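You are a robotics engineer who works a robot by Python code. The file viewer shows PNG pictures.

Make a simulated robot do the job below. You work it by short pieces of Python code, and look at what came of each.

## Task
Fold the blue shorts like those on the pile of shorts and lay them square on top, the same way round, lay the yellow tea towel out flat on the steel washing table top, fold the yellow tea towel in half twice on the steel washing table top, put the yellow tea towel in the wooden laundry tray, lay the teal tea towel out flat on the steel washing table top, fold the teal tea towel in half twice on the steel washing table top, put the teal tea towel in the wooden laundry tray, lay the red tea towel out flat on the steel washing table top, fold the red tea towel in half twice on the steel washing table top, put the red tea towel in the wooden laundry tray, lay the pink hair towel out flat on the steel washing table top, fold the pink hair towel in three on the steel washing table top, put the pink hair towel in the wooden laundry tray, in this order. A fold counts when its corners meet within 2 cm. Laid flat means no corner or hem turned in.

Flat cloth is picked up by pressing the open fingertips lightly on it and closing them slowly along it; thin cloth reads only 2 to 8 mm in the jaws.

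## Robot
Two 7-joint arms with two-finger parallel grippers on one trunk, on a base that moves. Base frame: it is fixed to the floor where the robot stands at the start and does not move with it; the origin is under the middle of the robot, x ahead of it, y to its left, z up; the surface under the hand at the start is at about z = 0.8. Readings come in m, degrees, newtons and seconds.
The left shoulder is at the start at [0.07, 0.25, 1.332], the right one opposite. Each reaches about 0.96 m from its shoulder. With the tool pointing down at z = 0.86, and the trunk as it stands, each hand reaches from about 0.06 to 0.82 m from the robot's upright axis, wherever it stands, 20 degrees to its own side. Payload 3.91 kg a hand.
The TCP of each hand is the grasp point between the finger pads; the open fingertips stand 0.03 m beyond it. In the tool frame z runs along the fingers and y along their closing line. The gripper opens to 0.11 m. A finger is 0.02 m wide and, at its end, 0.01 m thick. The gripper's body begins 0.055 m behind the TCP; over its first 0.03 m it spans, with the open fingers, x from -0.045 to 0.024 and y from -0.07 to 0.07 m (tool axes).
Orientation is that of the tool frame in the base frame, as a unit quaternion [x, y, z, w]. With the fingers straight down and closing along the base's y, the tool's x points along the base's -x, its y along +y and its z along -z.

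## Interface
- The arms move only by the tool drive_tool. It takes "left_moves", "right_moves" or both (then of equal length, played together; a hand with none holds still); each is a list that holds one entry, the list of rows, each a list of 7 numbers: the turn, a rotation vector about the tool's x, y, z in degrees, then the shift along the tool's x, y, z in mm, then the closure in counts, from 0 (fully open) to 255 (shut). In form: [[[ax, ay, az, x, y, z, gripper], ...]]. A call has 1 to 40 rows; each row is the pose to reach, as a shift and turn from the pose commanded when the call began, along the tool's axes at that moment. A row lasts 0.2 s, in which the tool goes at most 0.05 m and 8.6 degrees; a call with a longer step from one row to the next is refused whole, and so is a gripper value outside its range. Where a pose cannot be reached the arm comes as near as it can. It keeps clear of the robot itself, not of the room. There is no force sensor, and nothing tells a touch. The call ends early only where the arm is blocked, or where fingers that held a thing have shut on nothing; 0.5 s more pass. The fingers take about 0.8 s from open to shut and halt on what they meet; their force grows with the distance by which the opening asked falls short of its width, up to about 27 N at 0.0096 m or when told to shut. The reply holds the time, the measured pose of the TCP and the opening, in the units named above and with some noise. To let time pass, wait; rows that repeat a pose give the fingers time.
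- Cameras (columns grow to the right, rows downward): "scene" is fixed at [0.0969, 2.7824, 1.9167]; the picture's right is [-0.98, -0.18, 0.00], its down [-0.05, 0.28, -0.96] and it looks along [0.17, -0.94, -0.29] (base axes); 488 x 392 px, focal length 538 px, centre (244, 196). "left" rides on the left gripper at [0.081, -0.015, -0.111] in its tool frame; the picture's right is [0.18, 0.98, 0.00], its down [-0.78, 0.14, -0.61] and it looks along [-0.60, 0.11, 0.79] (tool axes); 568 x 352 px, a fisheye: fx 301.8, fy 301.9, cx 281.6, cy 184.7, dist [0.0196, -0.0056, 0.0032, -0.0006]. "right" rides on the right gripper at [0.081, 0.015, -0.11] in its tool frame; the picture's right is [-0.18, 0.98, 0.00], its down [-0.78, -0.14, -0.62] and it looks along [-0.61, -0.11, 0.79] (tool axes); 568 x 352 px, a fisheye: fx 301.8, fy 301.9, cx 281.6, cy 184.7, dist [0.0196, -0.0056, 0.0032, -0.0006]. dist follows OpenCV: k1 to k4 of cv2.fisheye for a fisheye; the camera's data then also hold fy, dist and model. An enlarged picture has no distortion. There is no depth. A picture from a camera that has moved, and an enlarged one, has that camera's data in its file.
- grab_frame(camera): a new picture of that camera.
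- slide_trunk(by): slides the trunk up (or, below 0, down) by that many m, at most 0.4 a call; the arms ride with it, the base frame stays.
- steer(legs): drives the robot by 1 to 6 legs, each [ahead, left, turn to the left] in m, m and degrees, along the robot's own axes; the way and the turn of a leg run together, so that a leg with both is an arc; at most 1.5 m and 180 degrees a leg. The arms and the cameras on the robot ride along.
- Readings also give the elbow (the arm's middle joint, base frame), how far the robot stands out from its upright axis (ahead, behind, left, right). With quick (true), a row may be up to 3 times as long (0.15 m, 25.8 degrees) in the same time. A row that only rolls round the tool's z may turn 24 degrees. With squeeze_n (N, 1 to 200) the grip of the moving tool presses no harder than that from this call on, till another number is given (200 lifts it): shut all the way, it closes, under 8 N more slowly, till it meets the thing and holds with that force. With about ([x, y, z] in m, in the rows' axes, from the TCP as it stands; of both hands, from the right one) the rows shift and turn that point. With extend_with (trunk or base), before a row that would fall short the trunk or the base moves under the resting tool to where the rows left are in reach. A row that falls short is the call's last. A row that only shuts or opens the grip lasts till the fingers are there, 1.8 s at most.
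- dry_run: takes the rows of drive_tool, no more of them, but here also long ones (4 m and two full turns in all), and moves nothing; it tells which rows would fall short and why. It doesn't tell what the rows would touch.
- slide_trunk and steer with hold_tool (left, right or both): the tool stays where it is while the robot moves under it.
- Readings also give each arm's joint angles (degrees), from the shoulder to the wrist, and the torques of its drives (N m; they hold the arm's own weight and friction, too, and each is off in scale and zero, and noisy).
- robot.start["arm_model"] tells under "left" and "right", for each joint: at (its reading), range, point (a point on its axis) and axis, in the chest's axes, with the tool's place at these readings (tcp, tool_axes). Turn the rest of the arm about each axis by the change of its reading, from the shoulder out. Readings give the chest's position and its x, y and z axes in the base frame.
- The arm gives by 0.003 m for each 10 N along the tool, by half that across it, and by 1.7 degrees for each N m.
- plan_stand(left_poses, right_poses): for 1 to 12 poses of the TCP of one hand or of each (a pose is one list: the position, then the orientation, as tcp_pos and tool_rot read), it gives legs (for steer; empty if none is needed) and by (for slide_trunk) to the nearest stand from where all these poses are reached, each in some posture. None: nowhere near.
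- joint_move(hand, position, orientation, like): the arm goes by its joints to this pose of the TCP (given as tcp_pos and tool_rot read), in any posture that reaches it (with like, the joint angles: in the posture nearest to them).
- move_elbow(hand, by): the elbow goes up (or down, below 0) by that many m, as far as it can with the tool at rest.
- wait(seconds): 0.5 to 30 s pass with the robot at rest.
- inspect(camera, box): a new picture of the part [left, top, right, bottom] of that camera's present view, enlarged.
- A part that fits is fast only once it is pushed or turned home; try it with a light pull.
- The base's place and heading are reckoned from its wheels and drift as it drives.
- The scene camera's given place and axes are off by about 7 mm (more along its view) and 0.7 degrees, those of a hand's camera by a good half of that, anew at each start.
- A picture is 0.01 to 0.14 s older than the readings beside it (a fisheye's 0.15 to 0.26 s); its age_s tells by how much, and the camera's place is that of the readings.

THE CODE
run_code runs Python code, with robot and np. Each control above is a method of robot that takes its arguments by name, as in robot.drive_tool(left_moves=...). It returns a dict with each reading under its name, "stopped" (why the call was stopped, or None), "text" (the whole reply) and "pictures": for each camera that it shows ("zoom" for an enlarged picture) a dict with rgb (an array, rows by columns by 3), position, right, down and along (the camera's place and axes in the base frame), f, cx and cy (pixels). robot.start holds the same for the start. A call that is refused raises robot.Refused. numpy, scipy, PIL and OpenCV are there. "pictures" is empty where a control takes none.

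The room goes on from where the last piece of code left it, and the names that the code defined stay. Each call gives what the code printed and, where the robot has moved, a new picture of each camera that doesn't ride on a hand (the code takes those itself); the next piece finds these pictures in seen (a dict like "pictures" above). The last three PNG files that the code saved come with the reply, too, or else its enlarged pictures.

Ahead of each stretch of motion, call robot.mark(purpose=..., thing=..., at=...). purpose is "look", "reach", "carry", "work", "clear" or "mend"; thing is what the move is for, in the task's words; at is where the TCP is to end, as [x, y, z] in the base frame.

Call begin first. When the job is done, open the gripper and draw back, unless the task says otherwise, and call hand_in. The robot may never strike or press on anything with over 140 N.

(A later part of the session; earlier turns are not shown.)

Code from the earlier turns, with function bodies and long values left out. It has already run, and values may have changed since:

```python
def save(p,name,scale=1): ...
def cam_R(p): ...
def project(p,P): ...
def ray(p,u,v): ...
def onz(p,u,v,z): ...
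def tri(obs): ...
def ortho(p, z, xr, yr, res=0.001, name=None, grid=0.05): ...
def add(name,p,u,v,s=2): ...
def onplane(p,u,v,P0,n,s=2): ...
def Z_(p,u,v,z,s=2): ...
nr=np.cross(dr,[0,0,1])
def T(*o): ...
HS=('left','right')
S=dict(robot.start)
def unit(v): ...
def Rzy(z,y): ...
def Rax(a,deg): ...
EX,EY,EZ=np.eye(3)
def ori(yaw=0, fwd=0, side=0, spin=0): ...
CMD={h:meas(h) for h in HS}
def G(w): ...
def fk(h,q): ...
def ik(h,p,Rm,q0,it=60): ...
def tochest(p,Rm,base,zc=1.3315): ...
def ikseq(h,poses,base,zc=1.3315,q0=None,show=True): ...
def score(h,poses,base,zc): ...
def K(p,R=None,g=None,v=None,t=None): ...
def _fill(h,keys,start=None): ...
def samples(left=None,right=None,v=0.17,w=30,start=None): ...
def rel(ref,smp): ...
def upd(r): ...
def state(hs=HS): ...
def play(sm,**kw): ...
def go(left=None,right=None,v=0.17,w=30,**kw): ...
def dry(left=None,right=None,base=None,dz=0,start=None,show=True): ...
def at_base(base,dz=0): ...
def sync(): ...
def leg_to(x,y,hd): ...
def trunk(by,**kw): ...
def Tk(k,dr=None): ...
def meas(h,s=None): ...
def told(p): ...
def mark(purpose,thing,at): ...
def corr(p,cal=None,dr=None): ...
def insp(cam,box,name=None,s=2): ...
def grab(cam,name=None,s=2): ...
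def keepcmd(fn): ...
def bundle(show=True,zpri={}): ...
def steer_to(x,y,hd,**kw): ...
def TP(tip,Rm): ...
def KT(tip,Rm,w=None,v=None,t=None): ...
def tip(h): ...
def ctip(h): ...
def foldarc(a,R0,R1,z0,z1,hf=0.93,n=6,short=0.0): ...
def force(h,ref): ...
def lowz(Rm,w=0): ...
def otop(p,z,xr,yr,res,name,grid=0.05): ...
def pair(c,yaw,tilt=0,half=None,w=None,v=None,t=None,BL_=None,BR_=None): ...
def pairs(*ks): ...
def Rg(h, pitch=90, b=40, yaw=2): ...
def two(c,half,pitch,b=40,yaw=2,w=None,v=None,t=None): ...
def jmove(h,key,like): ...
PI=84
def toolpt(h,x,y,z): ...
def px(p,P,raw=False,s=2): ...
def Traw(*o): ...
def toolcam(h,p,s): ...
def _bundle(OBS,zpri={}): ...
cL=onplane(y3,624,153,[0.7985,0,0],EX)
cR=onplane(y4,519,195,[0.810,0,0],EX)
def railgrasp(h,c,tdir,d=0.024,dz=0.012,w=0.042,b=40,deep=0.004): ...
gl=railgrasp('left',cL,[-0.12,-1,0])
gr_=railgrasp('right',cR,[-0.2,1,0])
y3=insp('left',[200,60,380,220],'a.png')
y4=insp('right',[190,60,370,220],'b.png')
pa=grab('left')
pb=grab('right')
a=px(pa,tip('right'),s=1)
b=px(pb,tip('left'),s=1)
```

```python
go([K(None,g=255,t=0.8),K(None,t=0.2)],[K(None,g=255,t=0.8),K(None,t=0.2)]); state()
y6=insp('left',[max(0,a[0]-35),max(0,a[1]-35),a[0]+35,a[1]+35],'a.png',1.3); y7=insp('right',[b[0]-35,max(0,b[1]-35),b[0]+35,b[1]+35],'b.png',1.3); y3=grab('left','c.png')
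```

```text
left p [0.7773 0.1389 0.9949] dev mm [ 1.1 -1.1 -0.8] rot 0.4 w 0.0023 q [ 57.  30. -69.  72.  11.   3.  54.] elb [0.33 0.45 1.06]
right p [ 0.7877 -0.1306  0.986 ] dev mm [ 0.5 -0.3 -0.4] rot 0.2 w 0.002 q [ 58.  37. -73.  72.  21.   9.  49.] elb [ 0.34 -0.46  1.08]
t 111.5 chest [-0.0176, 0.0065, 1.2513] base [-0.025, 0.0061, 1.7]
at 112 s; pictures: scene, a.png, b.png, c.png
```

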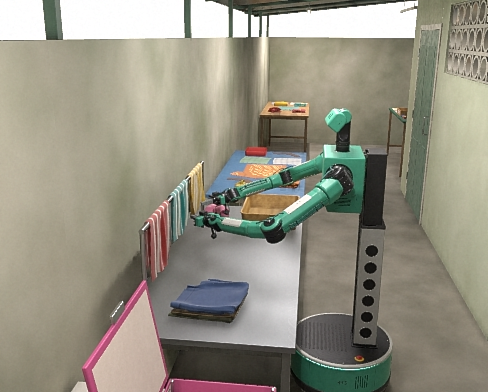

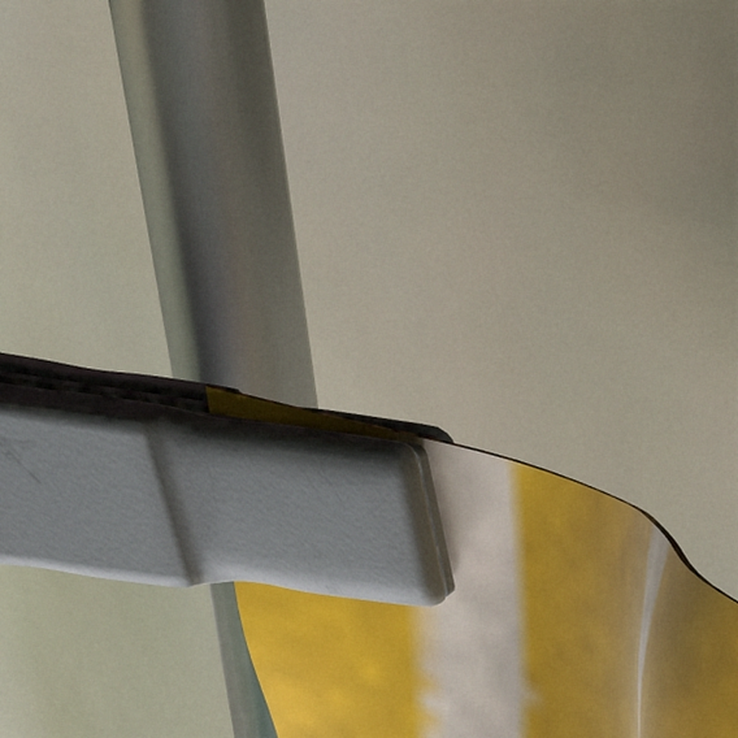

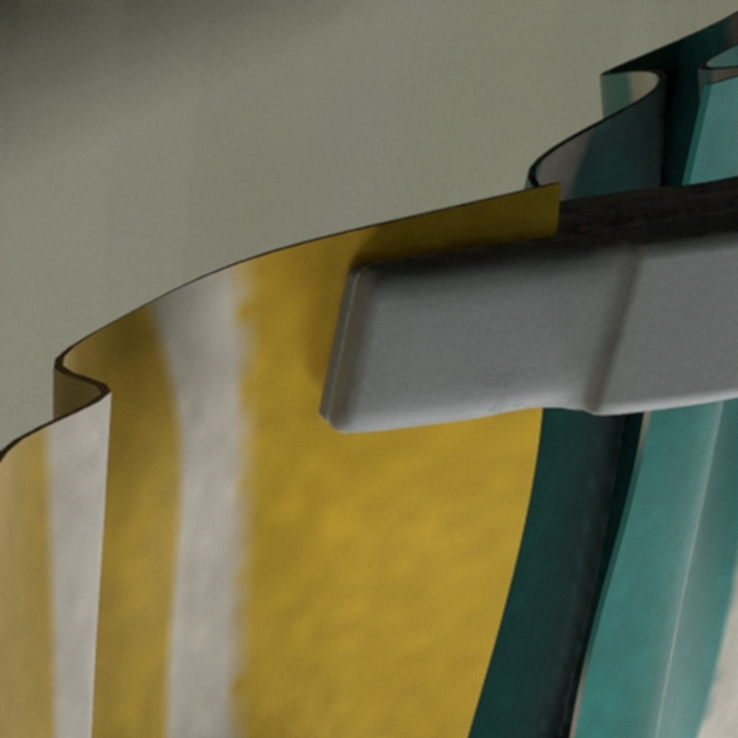

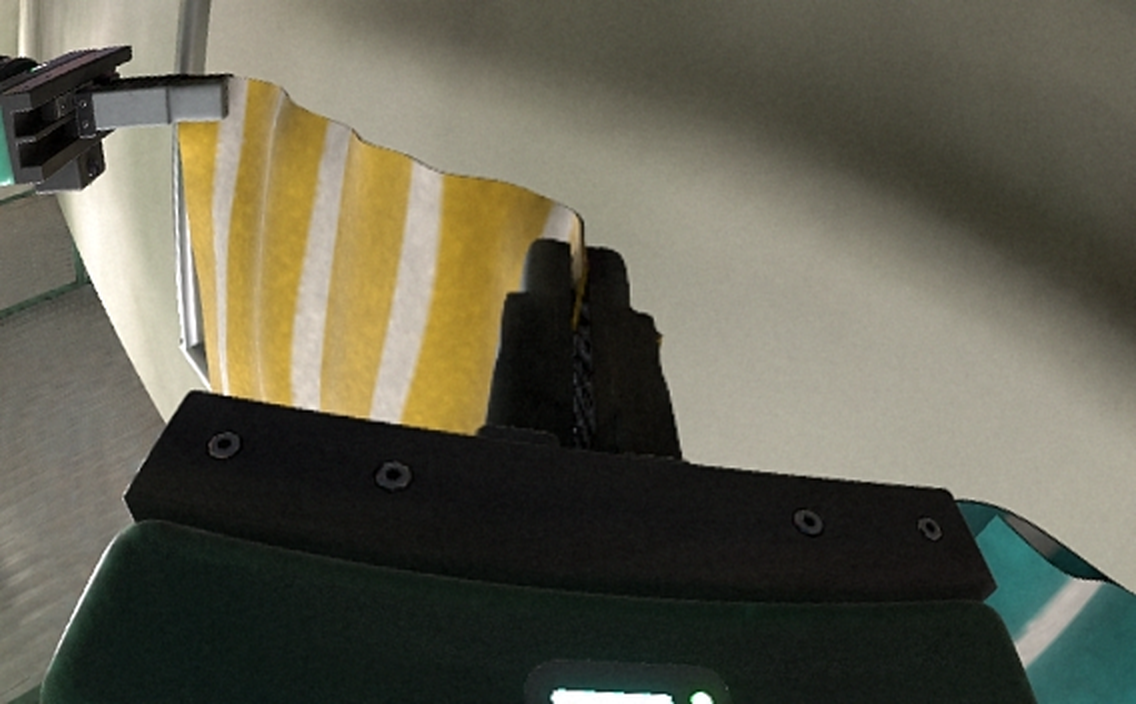

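```python
print(tip('left'),tip('right'))
seq=pairs(two([0.73,0.005,1.015],0.119,78,44),two([0.61,0.005,1.15],0.121,55,48),two([0.50,0.005,1.33],0.121,35,50),two([0.41,0.005,1.40],0.121,25,50))
rest=pairs(two([0.60,0.005,1.37],0.121,28,50),two([0.76,0.005,1.31],0.121,30,50),two([0.5,0.005,1.05],0.121,15,50),two([0.27,0.005,0.825],0.121,0,55))
r=dry(seq[0]+rest[0],seq[1]+rest[1])
if 'every row' in r['text']:
    mark('carry','yellow tea towel',rest[0][-1]['p'])
    go(*seq,v=0.16); state()
    y3=grab('left','a.png'); y4=grab('right','b.png'); y5=insp('scene',[170,110,340,270],'c.png')
```

```text
[0.8007 0.1203 0.9926] [ 0.8099 -0.1105  0.9836]
49 rows: every row is in reach
left p [0.3978 0.1465 1.418 ] dev mm [ 1.  -2.1  0.5] rot 0.1 w 0.0023 q [ 96.  50. -46. 120. 113. -75.  69.] elb [0.29 0.56 1.29]
right p [ 0.4072 -0.1391  1.4178] dev mm [0.3 0.  0.3] rot 0.3 w 0.002 q [104.  61. -56. 121. 122. -69.  60.] elb [ 0.27 -0.58  1.31]
t 117.8 chest [-0.0194, 0.0064, 1.2537] base [-0.025, 0.0061, 1.7]
at 120 s; pictures: scene, a.png, b.png, c.png
```

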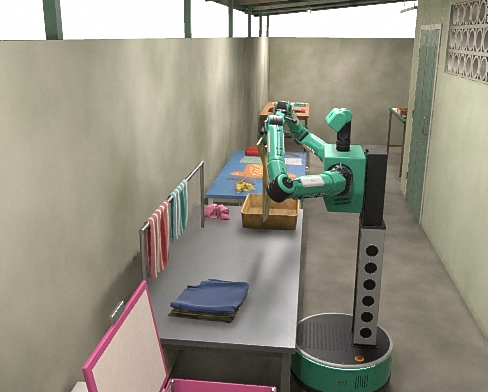

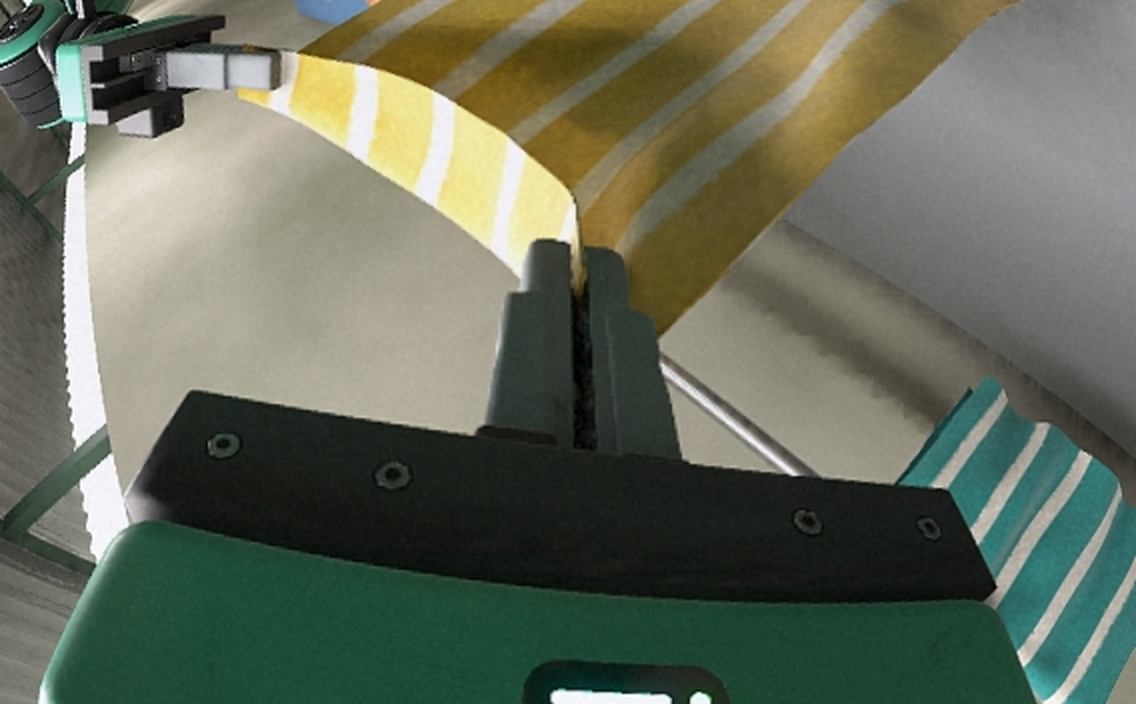

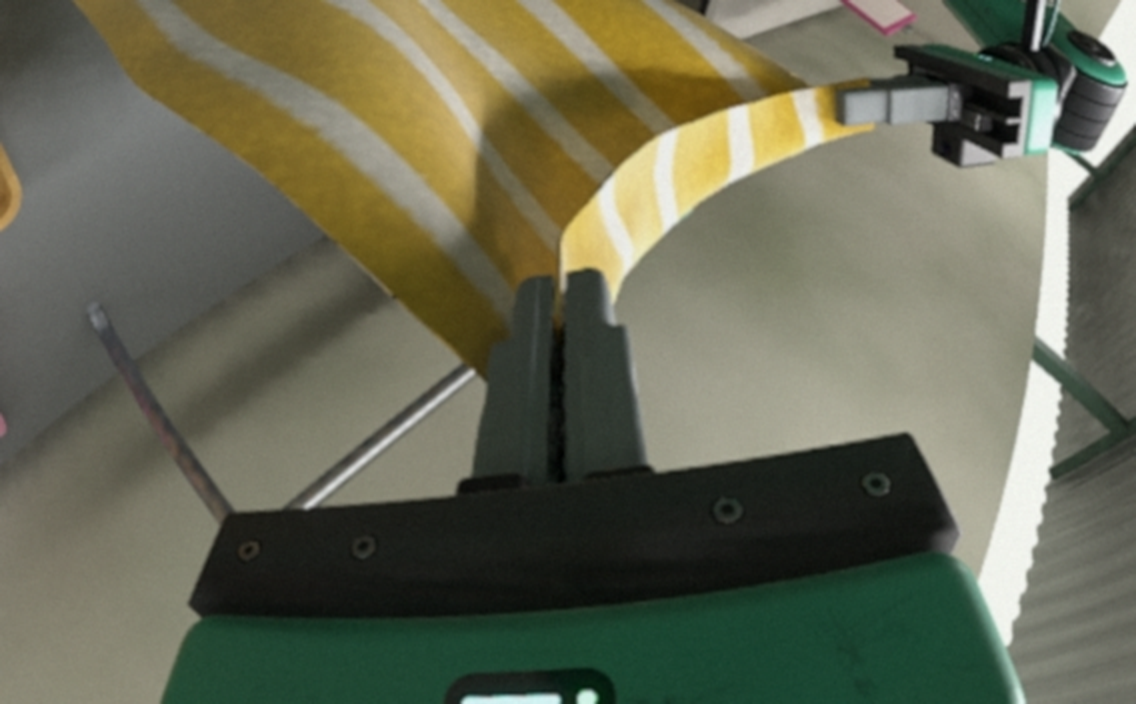

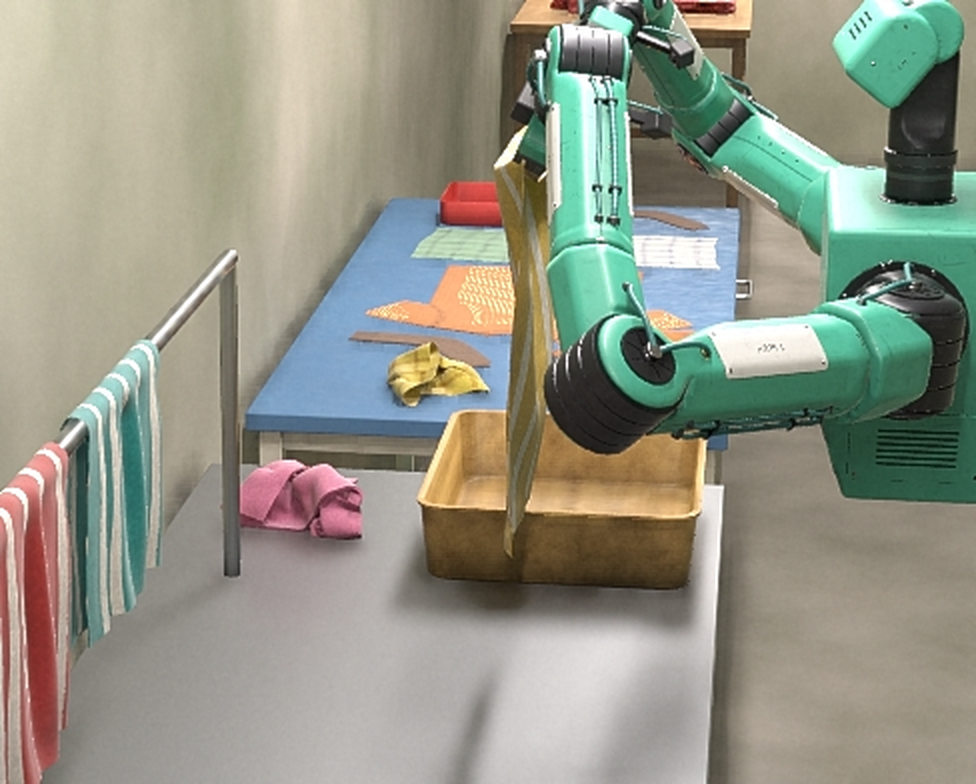

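```python
y6=insp('left',[380,0,568,120],'a.png',1.5); y7=insp('right',[0,0,200,120],'b.png',1.5)
print(onplane(y5,511,556,[0,0.15,0],EY),onplane(y5,498,165,[0,0.15,0],EY))
```

```text
[0.4336 0.15   0.9788] [0.4497 0.15   1.4009]
at 123 s; pictures: a.png, b.png
```

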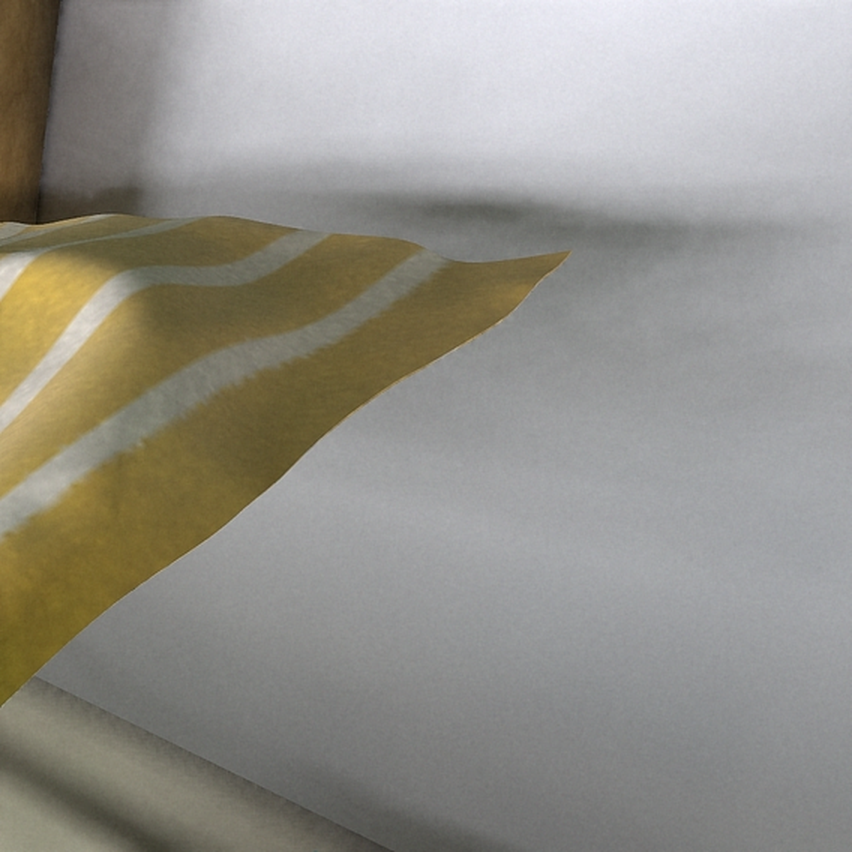

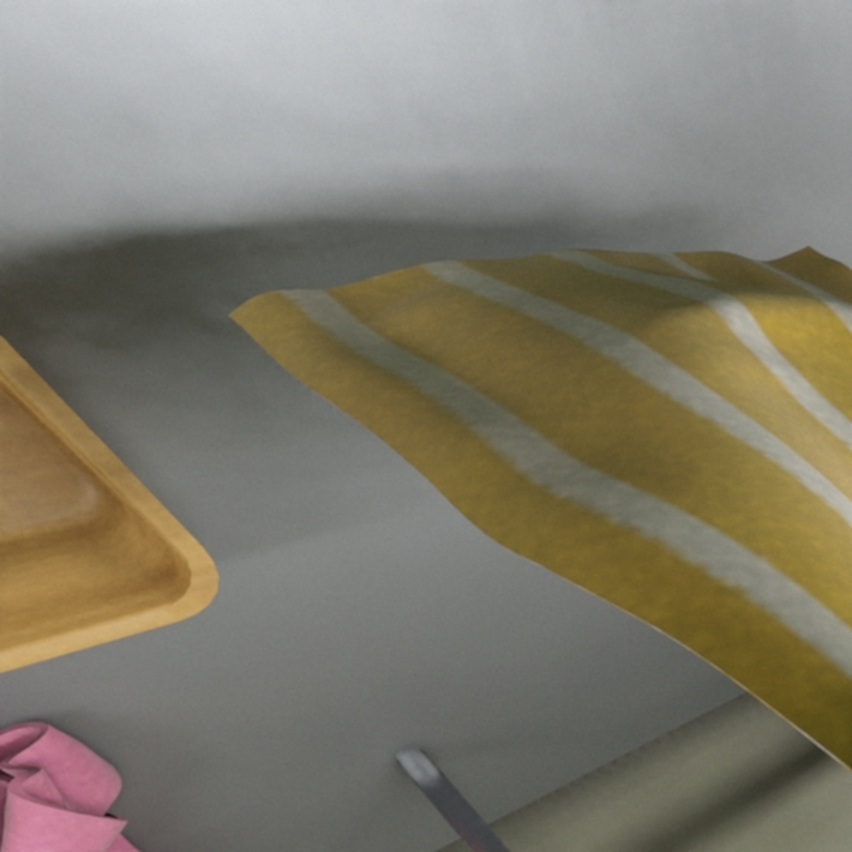

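```python
YC=0.09
lay=pairs(two([0.60,0.06,1.34],0.121,28,50),two([0.725,YC,1.255],0.121,30,50),two([0.705,YC,1.215],0.121,30,50),two([0.63,YC,1.16],0.121,27,50),two([0.48,YC,1.02],0.121,15,48),two([0.33,YC,0.87],0.121,4,46),two([0.272,YC,0.822],0.121,0,45,v=0.08))
r=dry(*lay)
if 'every row' in r['text']:
    go(*lay,v=0.16); state()
    y3=grab('left','a.png'); y4=grab('right','b.png'); y5=insp('scene',[180,200,320,300],'c.png')
```

```text
32 rows: every row is in reach
left p [0.2682 0.2312 0.8434] dev mm [ 1.2 -1.   0.2] rot 0.2 w 0.0023 q [ 26.  74. -73. 128.  87. -33.  32.] elb [0.09 0.64 1.14]
right p [ 0.2766 -0.0514  0.8433] dev mm [-0.3  0.8  0.1] rot 0.2 w 0.002 q [ 43.  54. -93. 130.  52. -34.  76.] elb [ 0.24 -0.55  1.07]
t 131.1 chest [-0.0205, 0.0073, 1.2514] base [-0.025, 0.0061, 1.7]
at 131 s; pictures: scene, a.png, b.png, c.png
```

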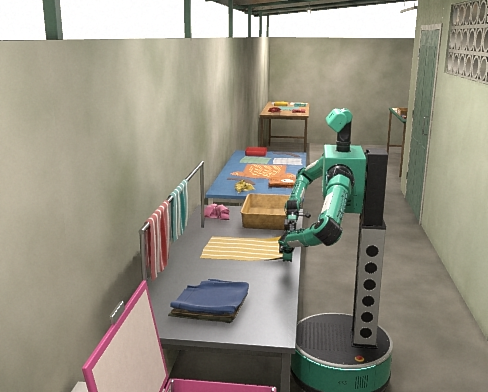

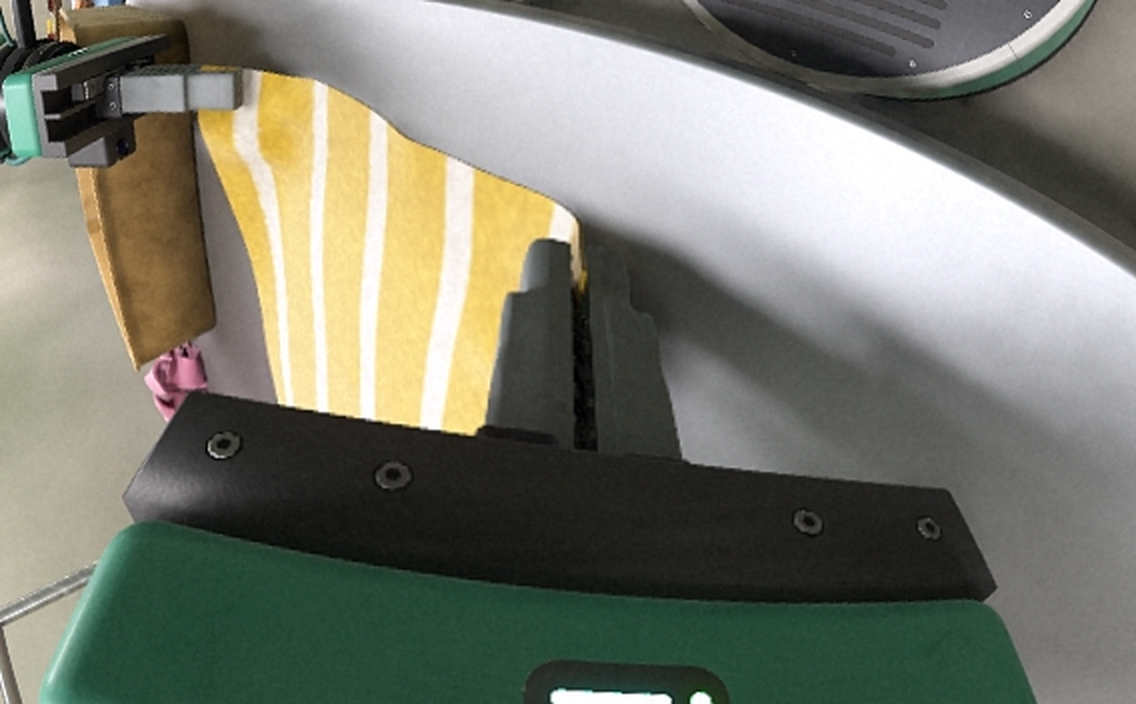

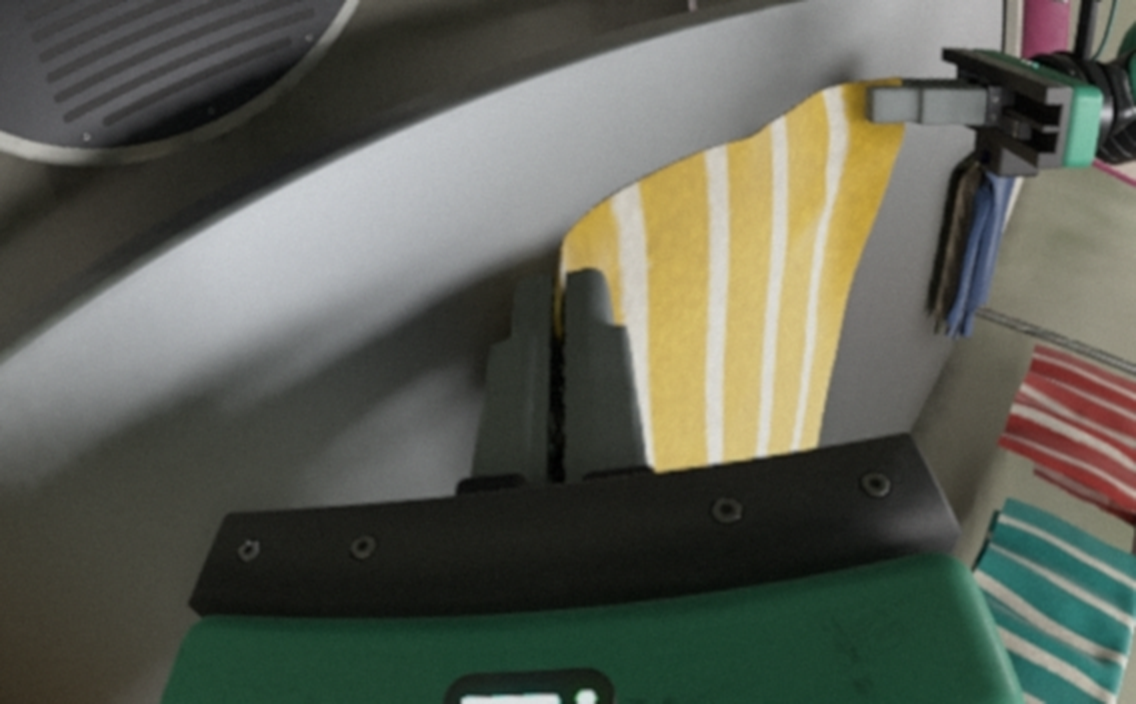

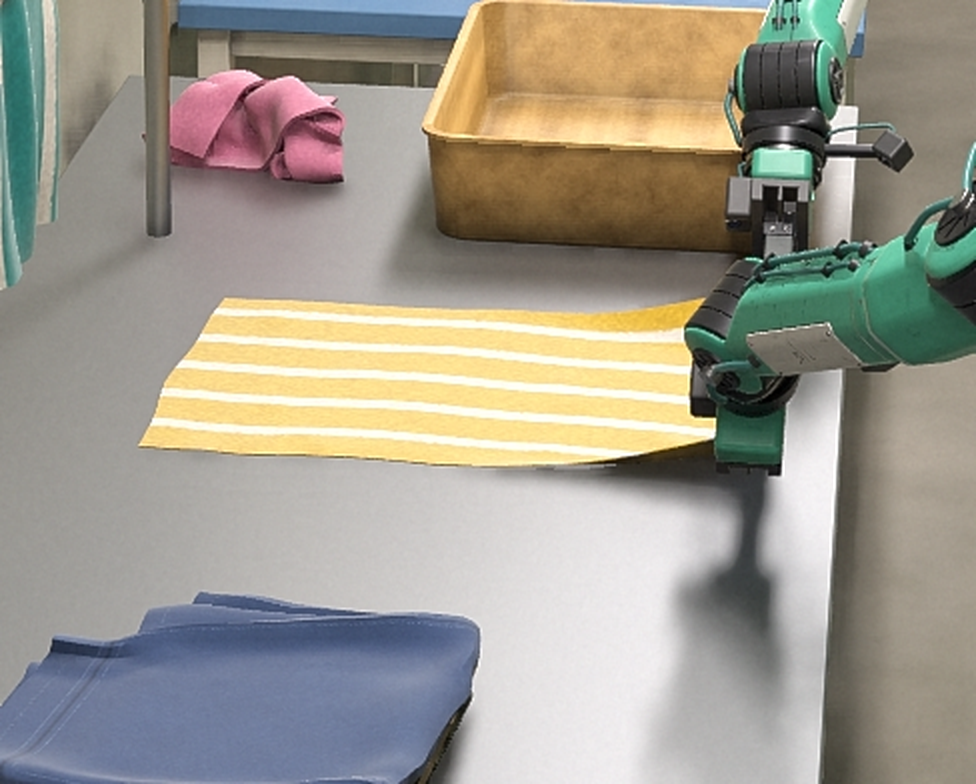

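```python
BL=ori(0,0,0,-90); BR=ori(0,0,0,90)
rel_=pairs(two([0.272,YC,0.827],0.127,0,45,w=0.02,t=0.6),two([0.272,YC,0.838],0.168,0,42,w=0.03,v=0.07),two([0.30,YC,0.91],0.175,0,25,w=0.04),pair([0.47,YC,0.97],2,0,half=0.135,w=0.05))
r=dry(*rel_)
if 'every row' in r['text']:
    mark('clear','yellow tea towel',rel_[0][-1]['p'])
    go(*rel_,v=0.16,w=40); state()
    y3=insp('left',[0,0,568,260]); y4=insp('right',[0,0,568,260]); y5=insp('scene',[185,205,315,285],'c.png')
    otop(y3,0.806,(0.2,0.8),(-0.14,0.32),0.0006,'a.png'); otop(y4,0.806,(0.2,0.8),(-0.14,0.32),0.0006,'b.png')
```

```text
25 rows: every row is in reach
left p [0.4663 0.2235 0.9998] dev mm [ 1.  -1.4 -0.2] rot 0.1 w 0.0491 q [ 66.  46. -70. 116.  76. -99. -24.] elb [0.3  0.54 1.14]
right p [ 0.4747 -0.0443  0.9999] dev mm [-0.   0.6 -0.1] rot 0.2 w 0.0491 q [ 84.  30. -93. 111.  84. -86.  -9.] elb [ 0.41 -0.41  1.22]
t 135.9 chest [-0.0184, 0.0074, 1.2511] base [-0.025, 0.0061, 1.7]
at 136 s; pictures: scene, c.png, a.png, b.png
```

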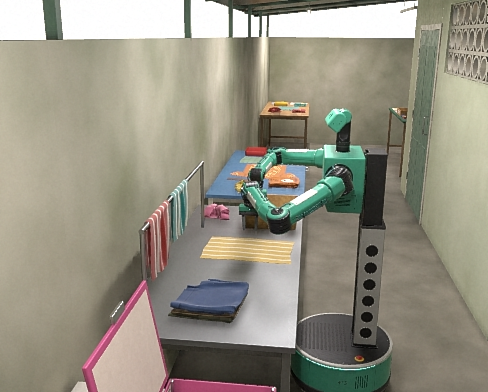

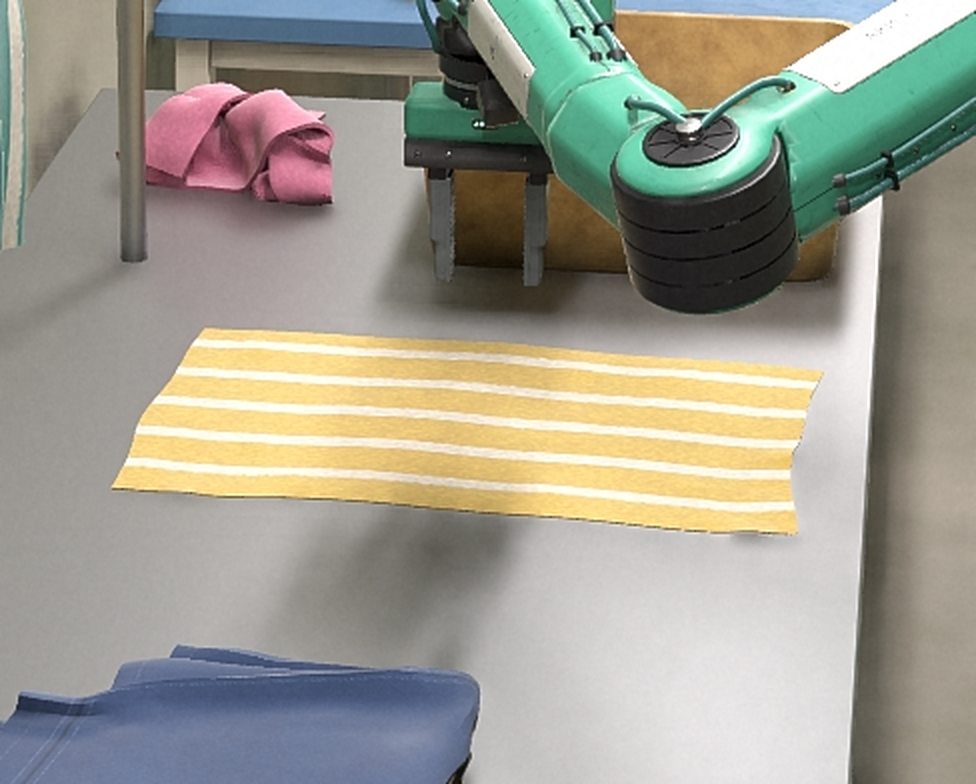

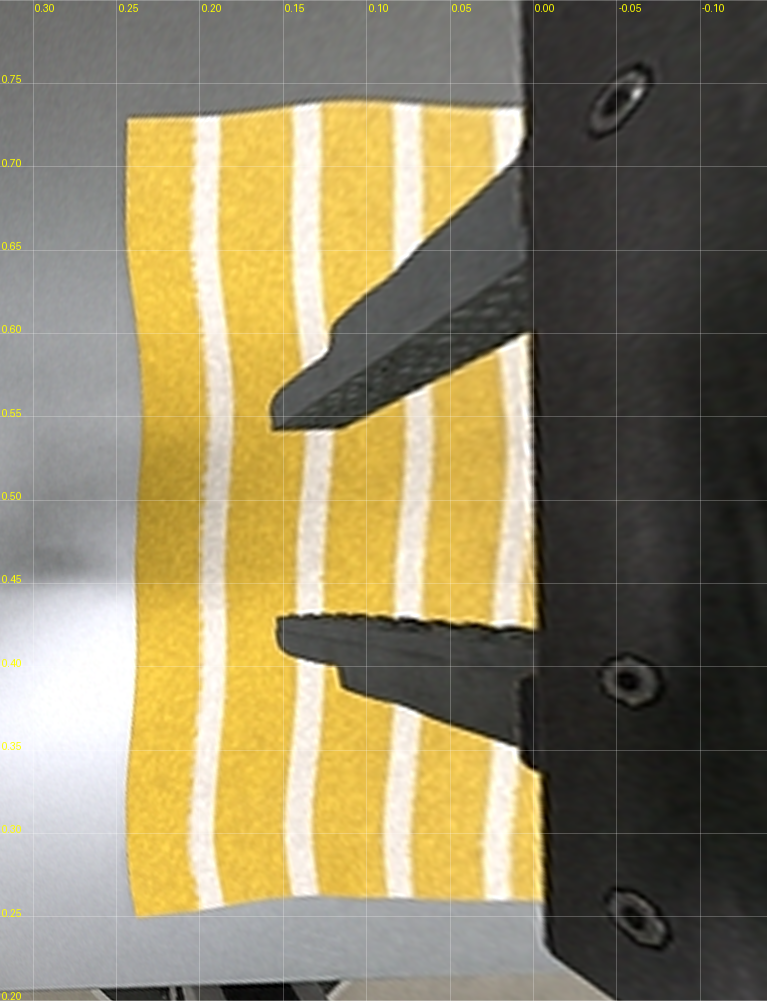

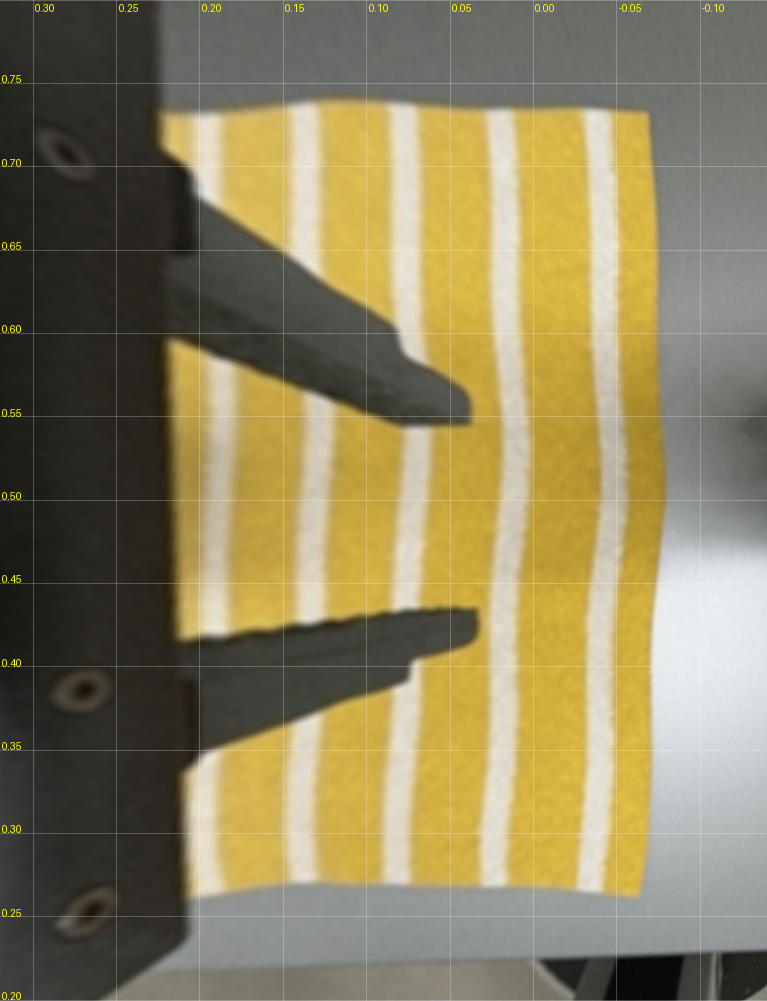

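```python
def press(pl,pr,Rl,Rr,w,zl,zr,target=5.0,pre=0.025):
    ref=dict(S)
    go([KT([pl[0],pl[1],zl+pre],Rl,w,v=0.15),KT([pl[0],pl[1],zl+lowz(Rl)],Rl,v=0.04)],[KT([pr[0],pr[1],zr+pre],Rr,w,v=0.15),KT([pr[0],pr[1],zr+lowz(Rr)],Rr,v=0.04)])
    rep(ref); return ref
def rep(ref):
    for h in HS: print(h,'tip',tip(h),'dev',np.round(1000*(meas(h)[0]-CMD[h][0]),1),'F',force(h,ref),'w',S[h+'_grip_width'])
Y=Rax(EZ,1.5)
mark('reach','yellow tea towel',[0.49,0.215,0.835])
ref=press([0.4895,0.214],[0.497,-0.054],Y@BL,Y@BR,0.046,0.8045,0.802)
```

```text
left tip [0.4905 0.2127 0.8067] dev [ 0.9 -1.4  2.2] F [ 4.2 -0.4  1.1] w 0.046
right tip [ 0.4969 -0.0535  0.8023] dev [-0.1  0.6  0.3] F [ 2.9  1.4 -2.7] w 0.046
at 138 s; pictures: scene
```

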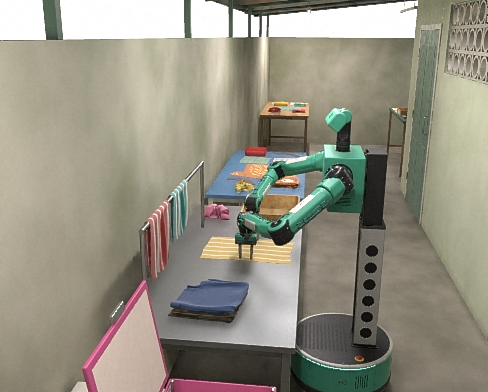

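```python
go([K(None,t=0.2),K(None,g=255,t=1.4),K(None,t=0.2)],[K(CMD['right'][0]-EZ*0.002,t=0.2),K(None,g=255,t=1.4),K(None,t=0.2)]); rep(ref)
y3=grab('left','a.png'); y4=grab('right','b.png'); y5=insp('scene',[185,205,315,285],'c.png')
```

```text
left tip [0.4907 0.2127 0.8067] dev [ 1.1 -1.4  2.2] F [ 4.3 -0.4  0.8] w 0.0027
right tip [ 0.4973 -0.0533  0.8021] dev [0.3 0.9 2.1] F [3.2 1.4 0.7] w 0.0027
at 155 s; pictures: scene, a.png, b.png, c.png
```

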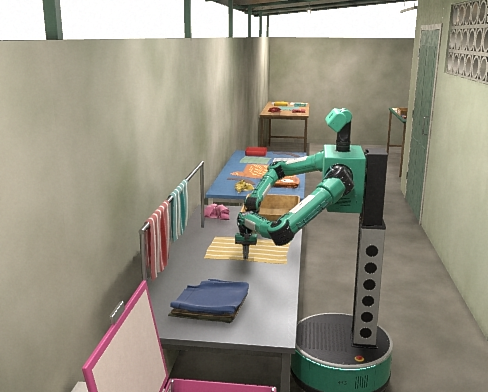

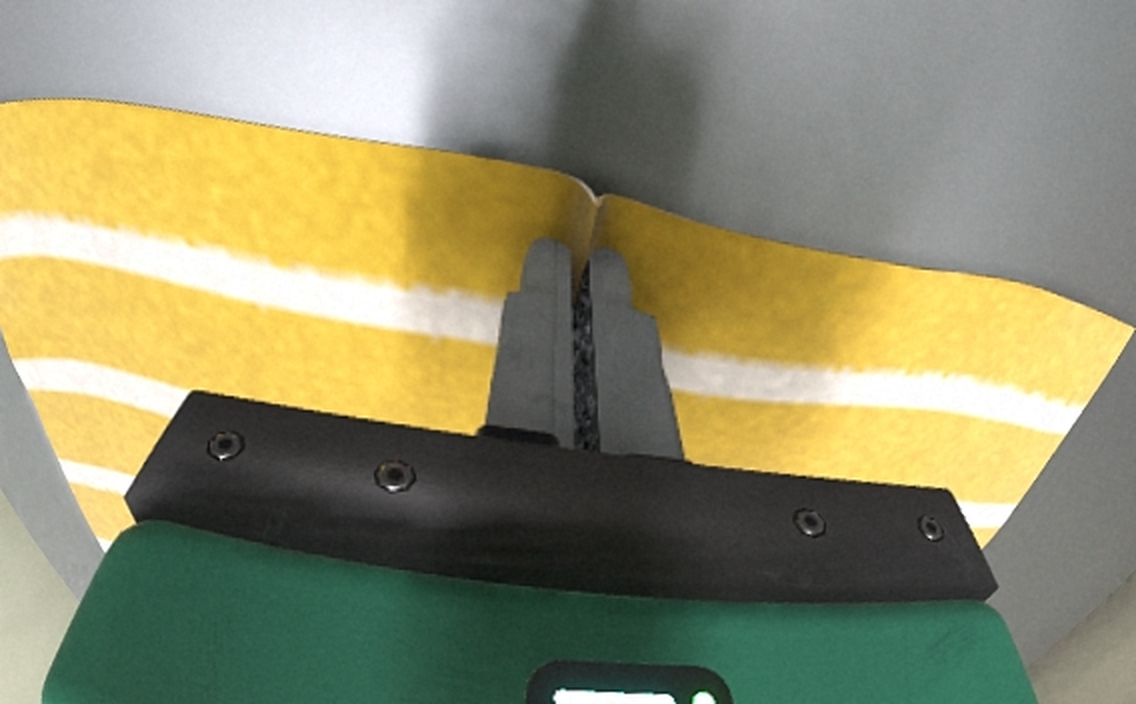

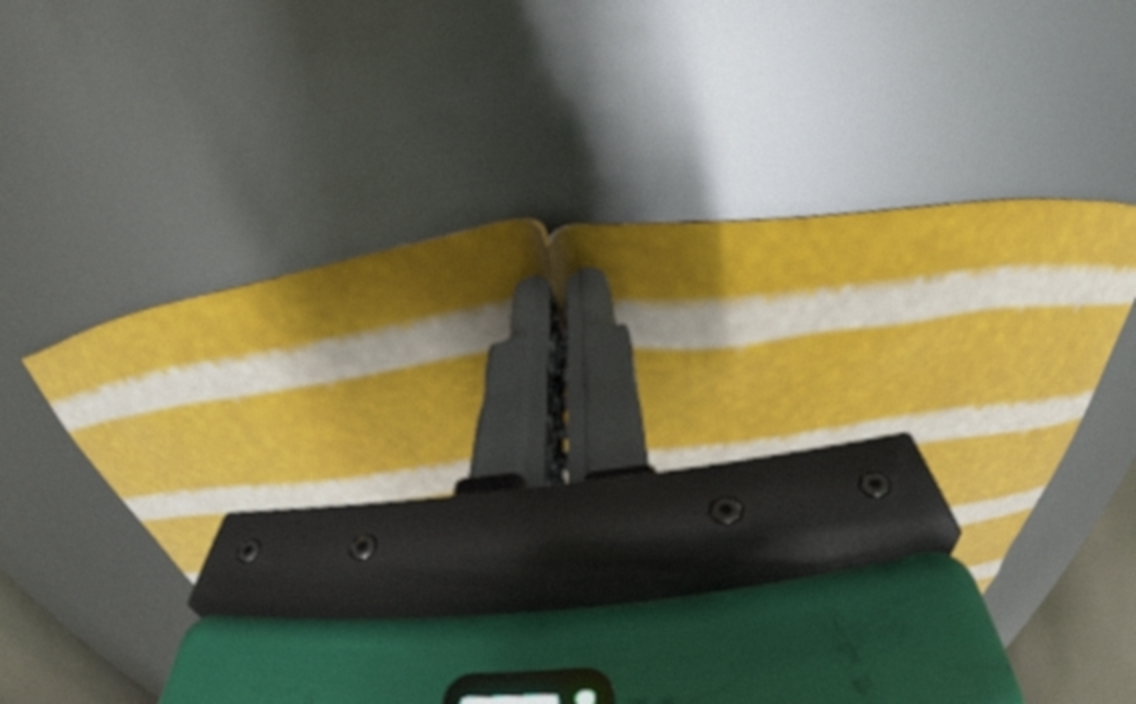

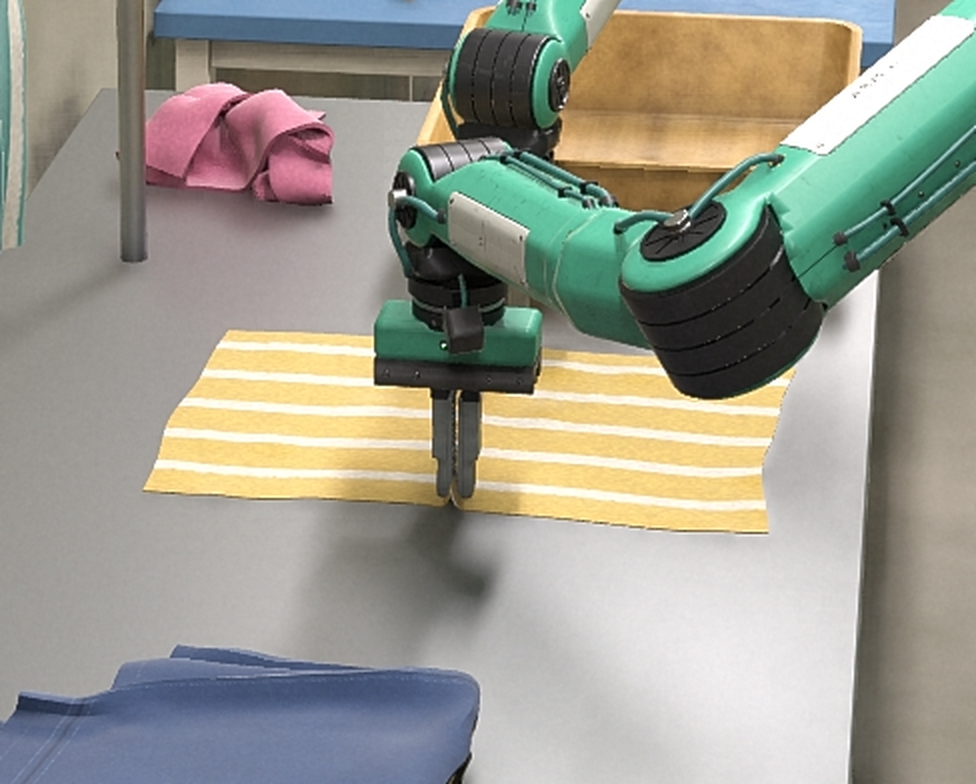

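```python
c0=(ctip('left')+ctip('right'))/2; HALF=np.linalg.norm((ctip('left')-ctip('right'))[:2])/2; print(c0,HALF)
y6=insp('left',[260,70,330,150],'a.png',1.2)
lift=pairs(pair([c0[0],c0[1],0.85],1.5,v=0.08),pair([c0[0]+0.01,c0[1],0.98],1.5),pair([c0[0]+0.05,c0[1],1.055],1.5,5))
mark('work','yellow tea towel',lift[0][-1]['p'])
go(*lift,v=0.14); state()
y3=grab('left','b.png'); y5=insp('scene',[195,170,305,275],'c.png')
```

```text
[0.4932 0.08   0.8023] 0.13405246174539281
left p [0.5383 0.2123 1.0847] dev mm [ 1.1 -1.7 -0.2] rot 0.1 w 0.0023 q [  76.   40.  -67.  106.   78. -104.  -29.] elb [0.34 0.51 1.18]
right p [ 0.5444 -0.0535  1.0848] dev mm [ 0.3  0.6 -0.1] rot 0.2 w 0.0027 q [ 92.  30. -88. 103.  87. -91. -16.] elb [ 0.42 -0.41  1.26]
t 157.6 chest [-0.0179, 0.007, 1.25] base [-0.025, 0.0061, 1.7]
at 159 s; pictures: scene, a.png, b.png, c.png
```

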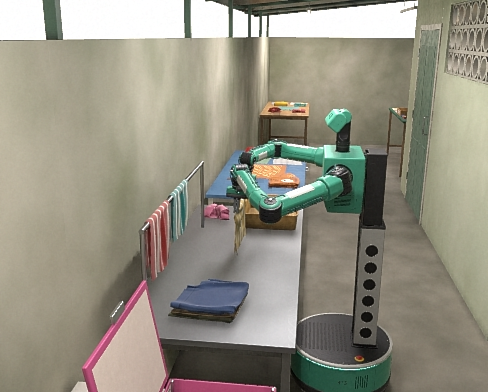

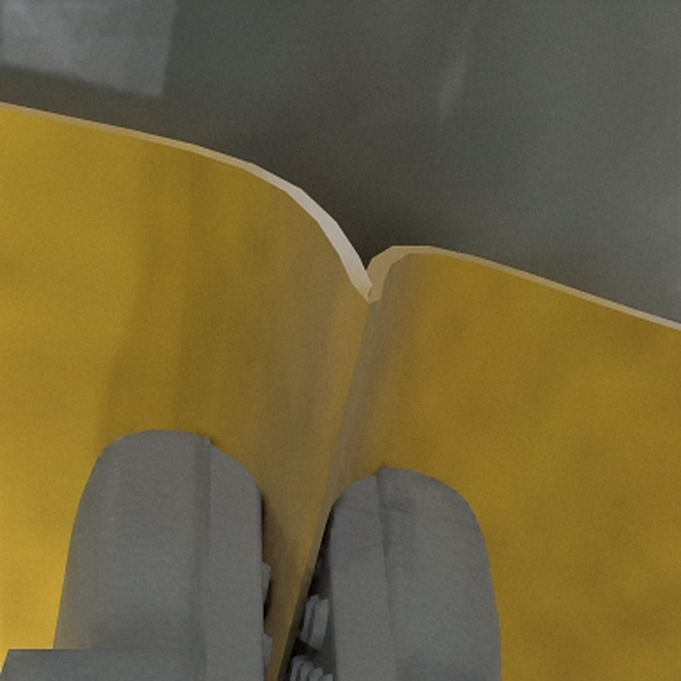

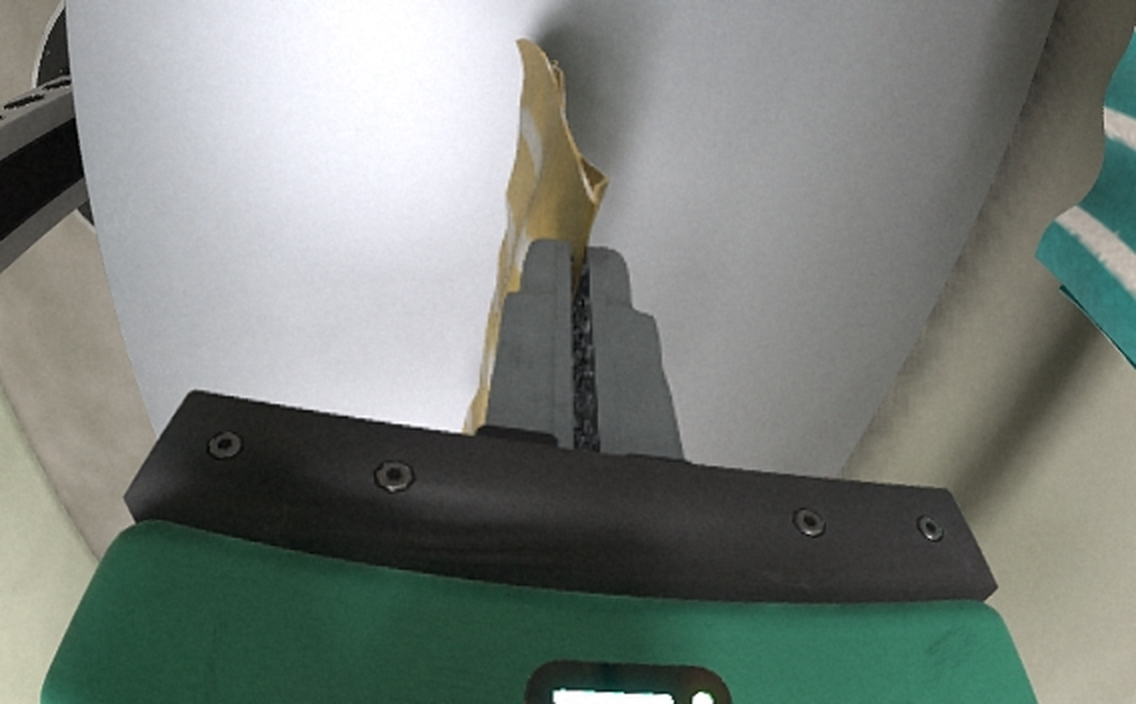

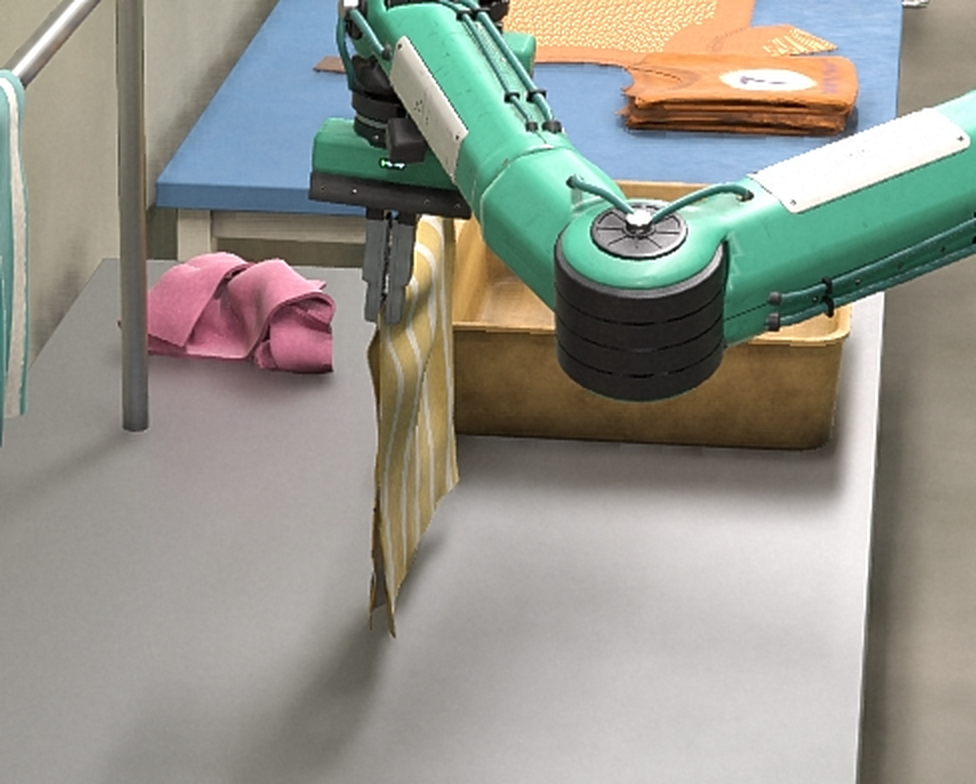

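```python
def U(yaw): return Rax(EZ,yaw)@EX
def laykeys(cf,yaw,Lh,tilt=48,zf=0.82,zt=0.805,drag=0.035,t0=12):
    u=U(yaw); cf=np.array([cf[0],cf[1],0]); e=Lh+drag
    P=lambda s,z,t,v=None: pair(cf+u*s+EZ*z,yaw,t,v=v)
    return [P(e+0.015,zt+Lh+0.02,t0),P(e-0.01,zt+Lh-0.01,t0+3,0.08),P(e-0.055,zt+Lh-0.035,t0+8,0.10),P((e-0.055)/2+0.012,(zt+Lh-0.035+zf)/2,(t0+8+tilt)/2),P(0.028,zf+0.014,tilt-2),P(0,zf,tilt,0.07)]
def releasekeys(cf,yaw,tilt=48,zf=0.82):
    u=U(yaw); cf=np.array([cf[0],cf[1],0])
    return [pair(cf-u*0.003+EZ*(zf+0.006),yaw,tilt,w=0.02,t=0.6),pair(cf-u*0.04+EZ*(zf+0.02),yaw,tilt-2,w=0.03,v=0.07)]
print(onplane(y5,393,637,[0,0.235,0],EY))
P1=38; C1=np.array([0.49,0.11,0]); cf=C1-U(P1)*0.099
lay=pairs(*laykeys(cf,P1,0.219)); rl=pairs(*releasekeys(cf,P1))
hov=pairs(pair(C1-U(P1)*0.08+EZ*0.92,P1-25,20,w=0.04),pair(C1+EZ*0.95,P1-90,0,half=0.11,w=0.05),pair(C1+EZ*0.805,P1-90,0,half=0.097,w=0.05))
r=dry(lay[0]+rl[0]+hov[0],lay[1]+rl[1]+hov[1])
```

```text
[0.5383 0.235  0.828 ]
49 rows: every row is in reach
at 159 s; pictures: scene
```

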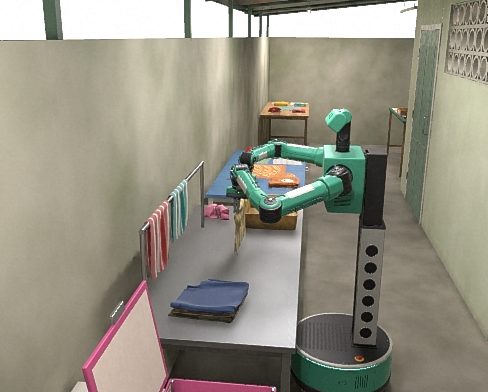

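```python
P1=38; C1=np.array([0.48,0.14,0]); cf=C1-U(P1)*0.099
lay=pairs(*laykeys(cf,P1,0.224)); rl=pairs(*releasekeys(cf,P1))
hov=pairs(pair(C1-U(P1)*0.08+EZ*0.92,P1-25,20,w=0.04),pair(C1+EZ*0.95,P1-90,0,half=0.11,w=0.05))
r=dry(lay[0]+rl[0]+hov[0],lay[1]+rl[1]+hov[1])
if 'every row' in r['text']:
    mark('work','yellow tea towel',lay[0][-1]['p'])
    go(*lay,v=0.14); state()
    y3=grab('left','a.png'); y4=grab('right','b.png'); y5=insp('scene',[200,205,300,285],'c.png')
```

```text
46 rows: every row is in reach
left p [0.3029 0.1693 0.8398] dev mm [ 1.  -1.6 -0.3] rot 0.4 w 0.0023 q [  72.   13. -133.  128.   33. -116.   76.] elb [0.4  0.35 1.12]
right p [ 0.4666 -0.0405  0.8403] dev mm [-0.3 -0.2  0.2] rot 0.4 w 0.0027 q [ 55.  42. -98. 118.   5. -49. -21.] elb [ 0.32 -0.49  1.07]
t 164.5 chest [-0.0189, 0.0063, 1.2516] base [-0.025, 0.0061, 1.7]
at 165 s; pictures: scene, a.png, b.png, c.png
```

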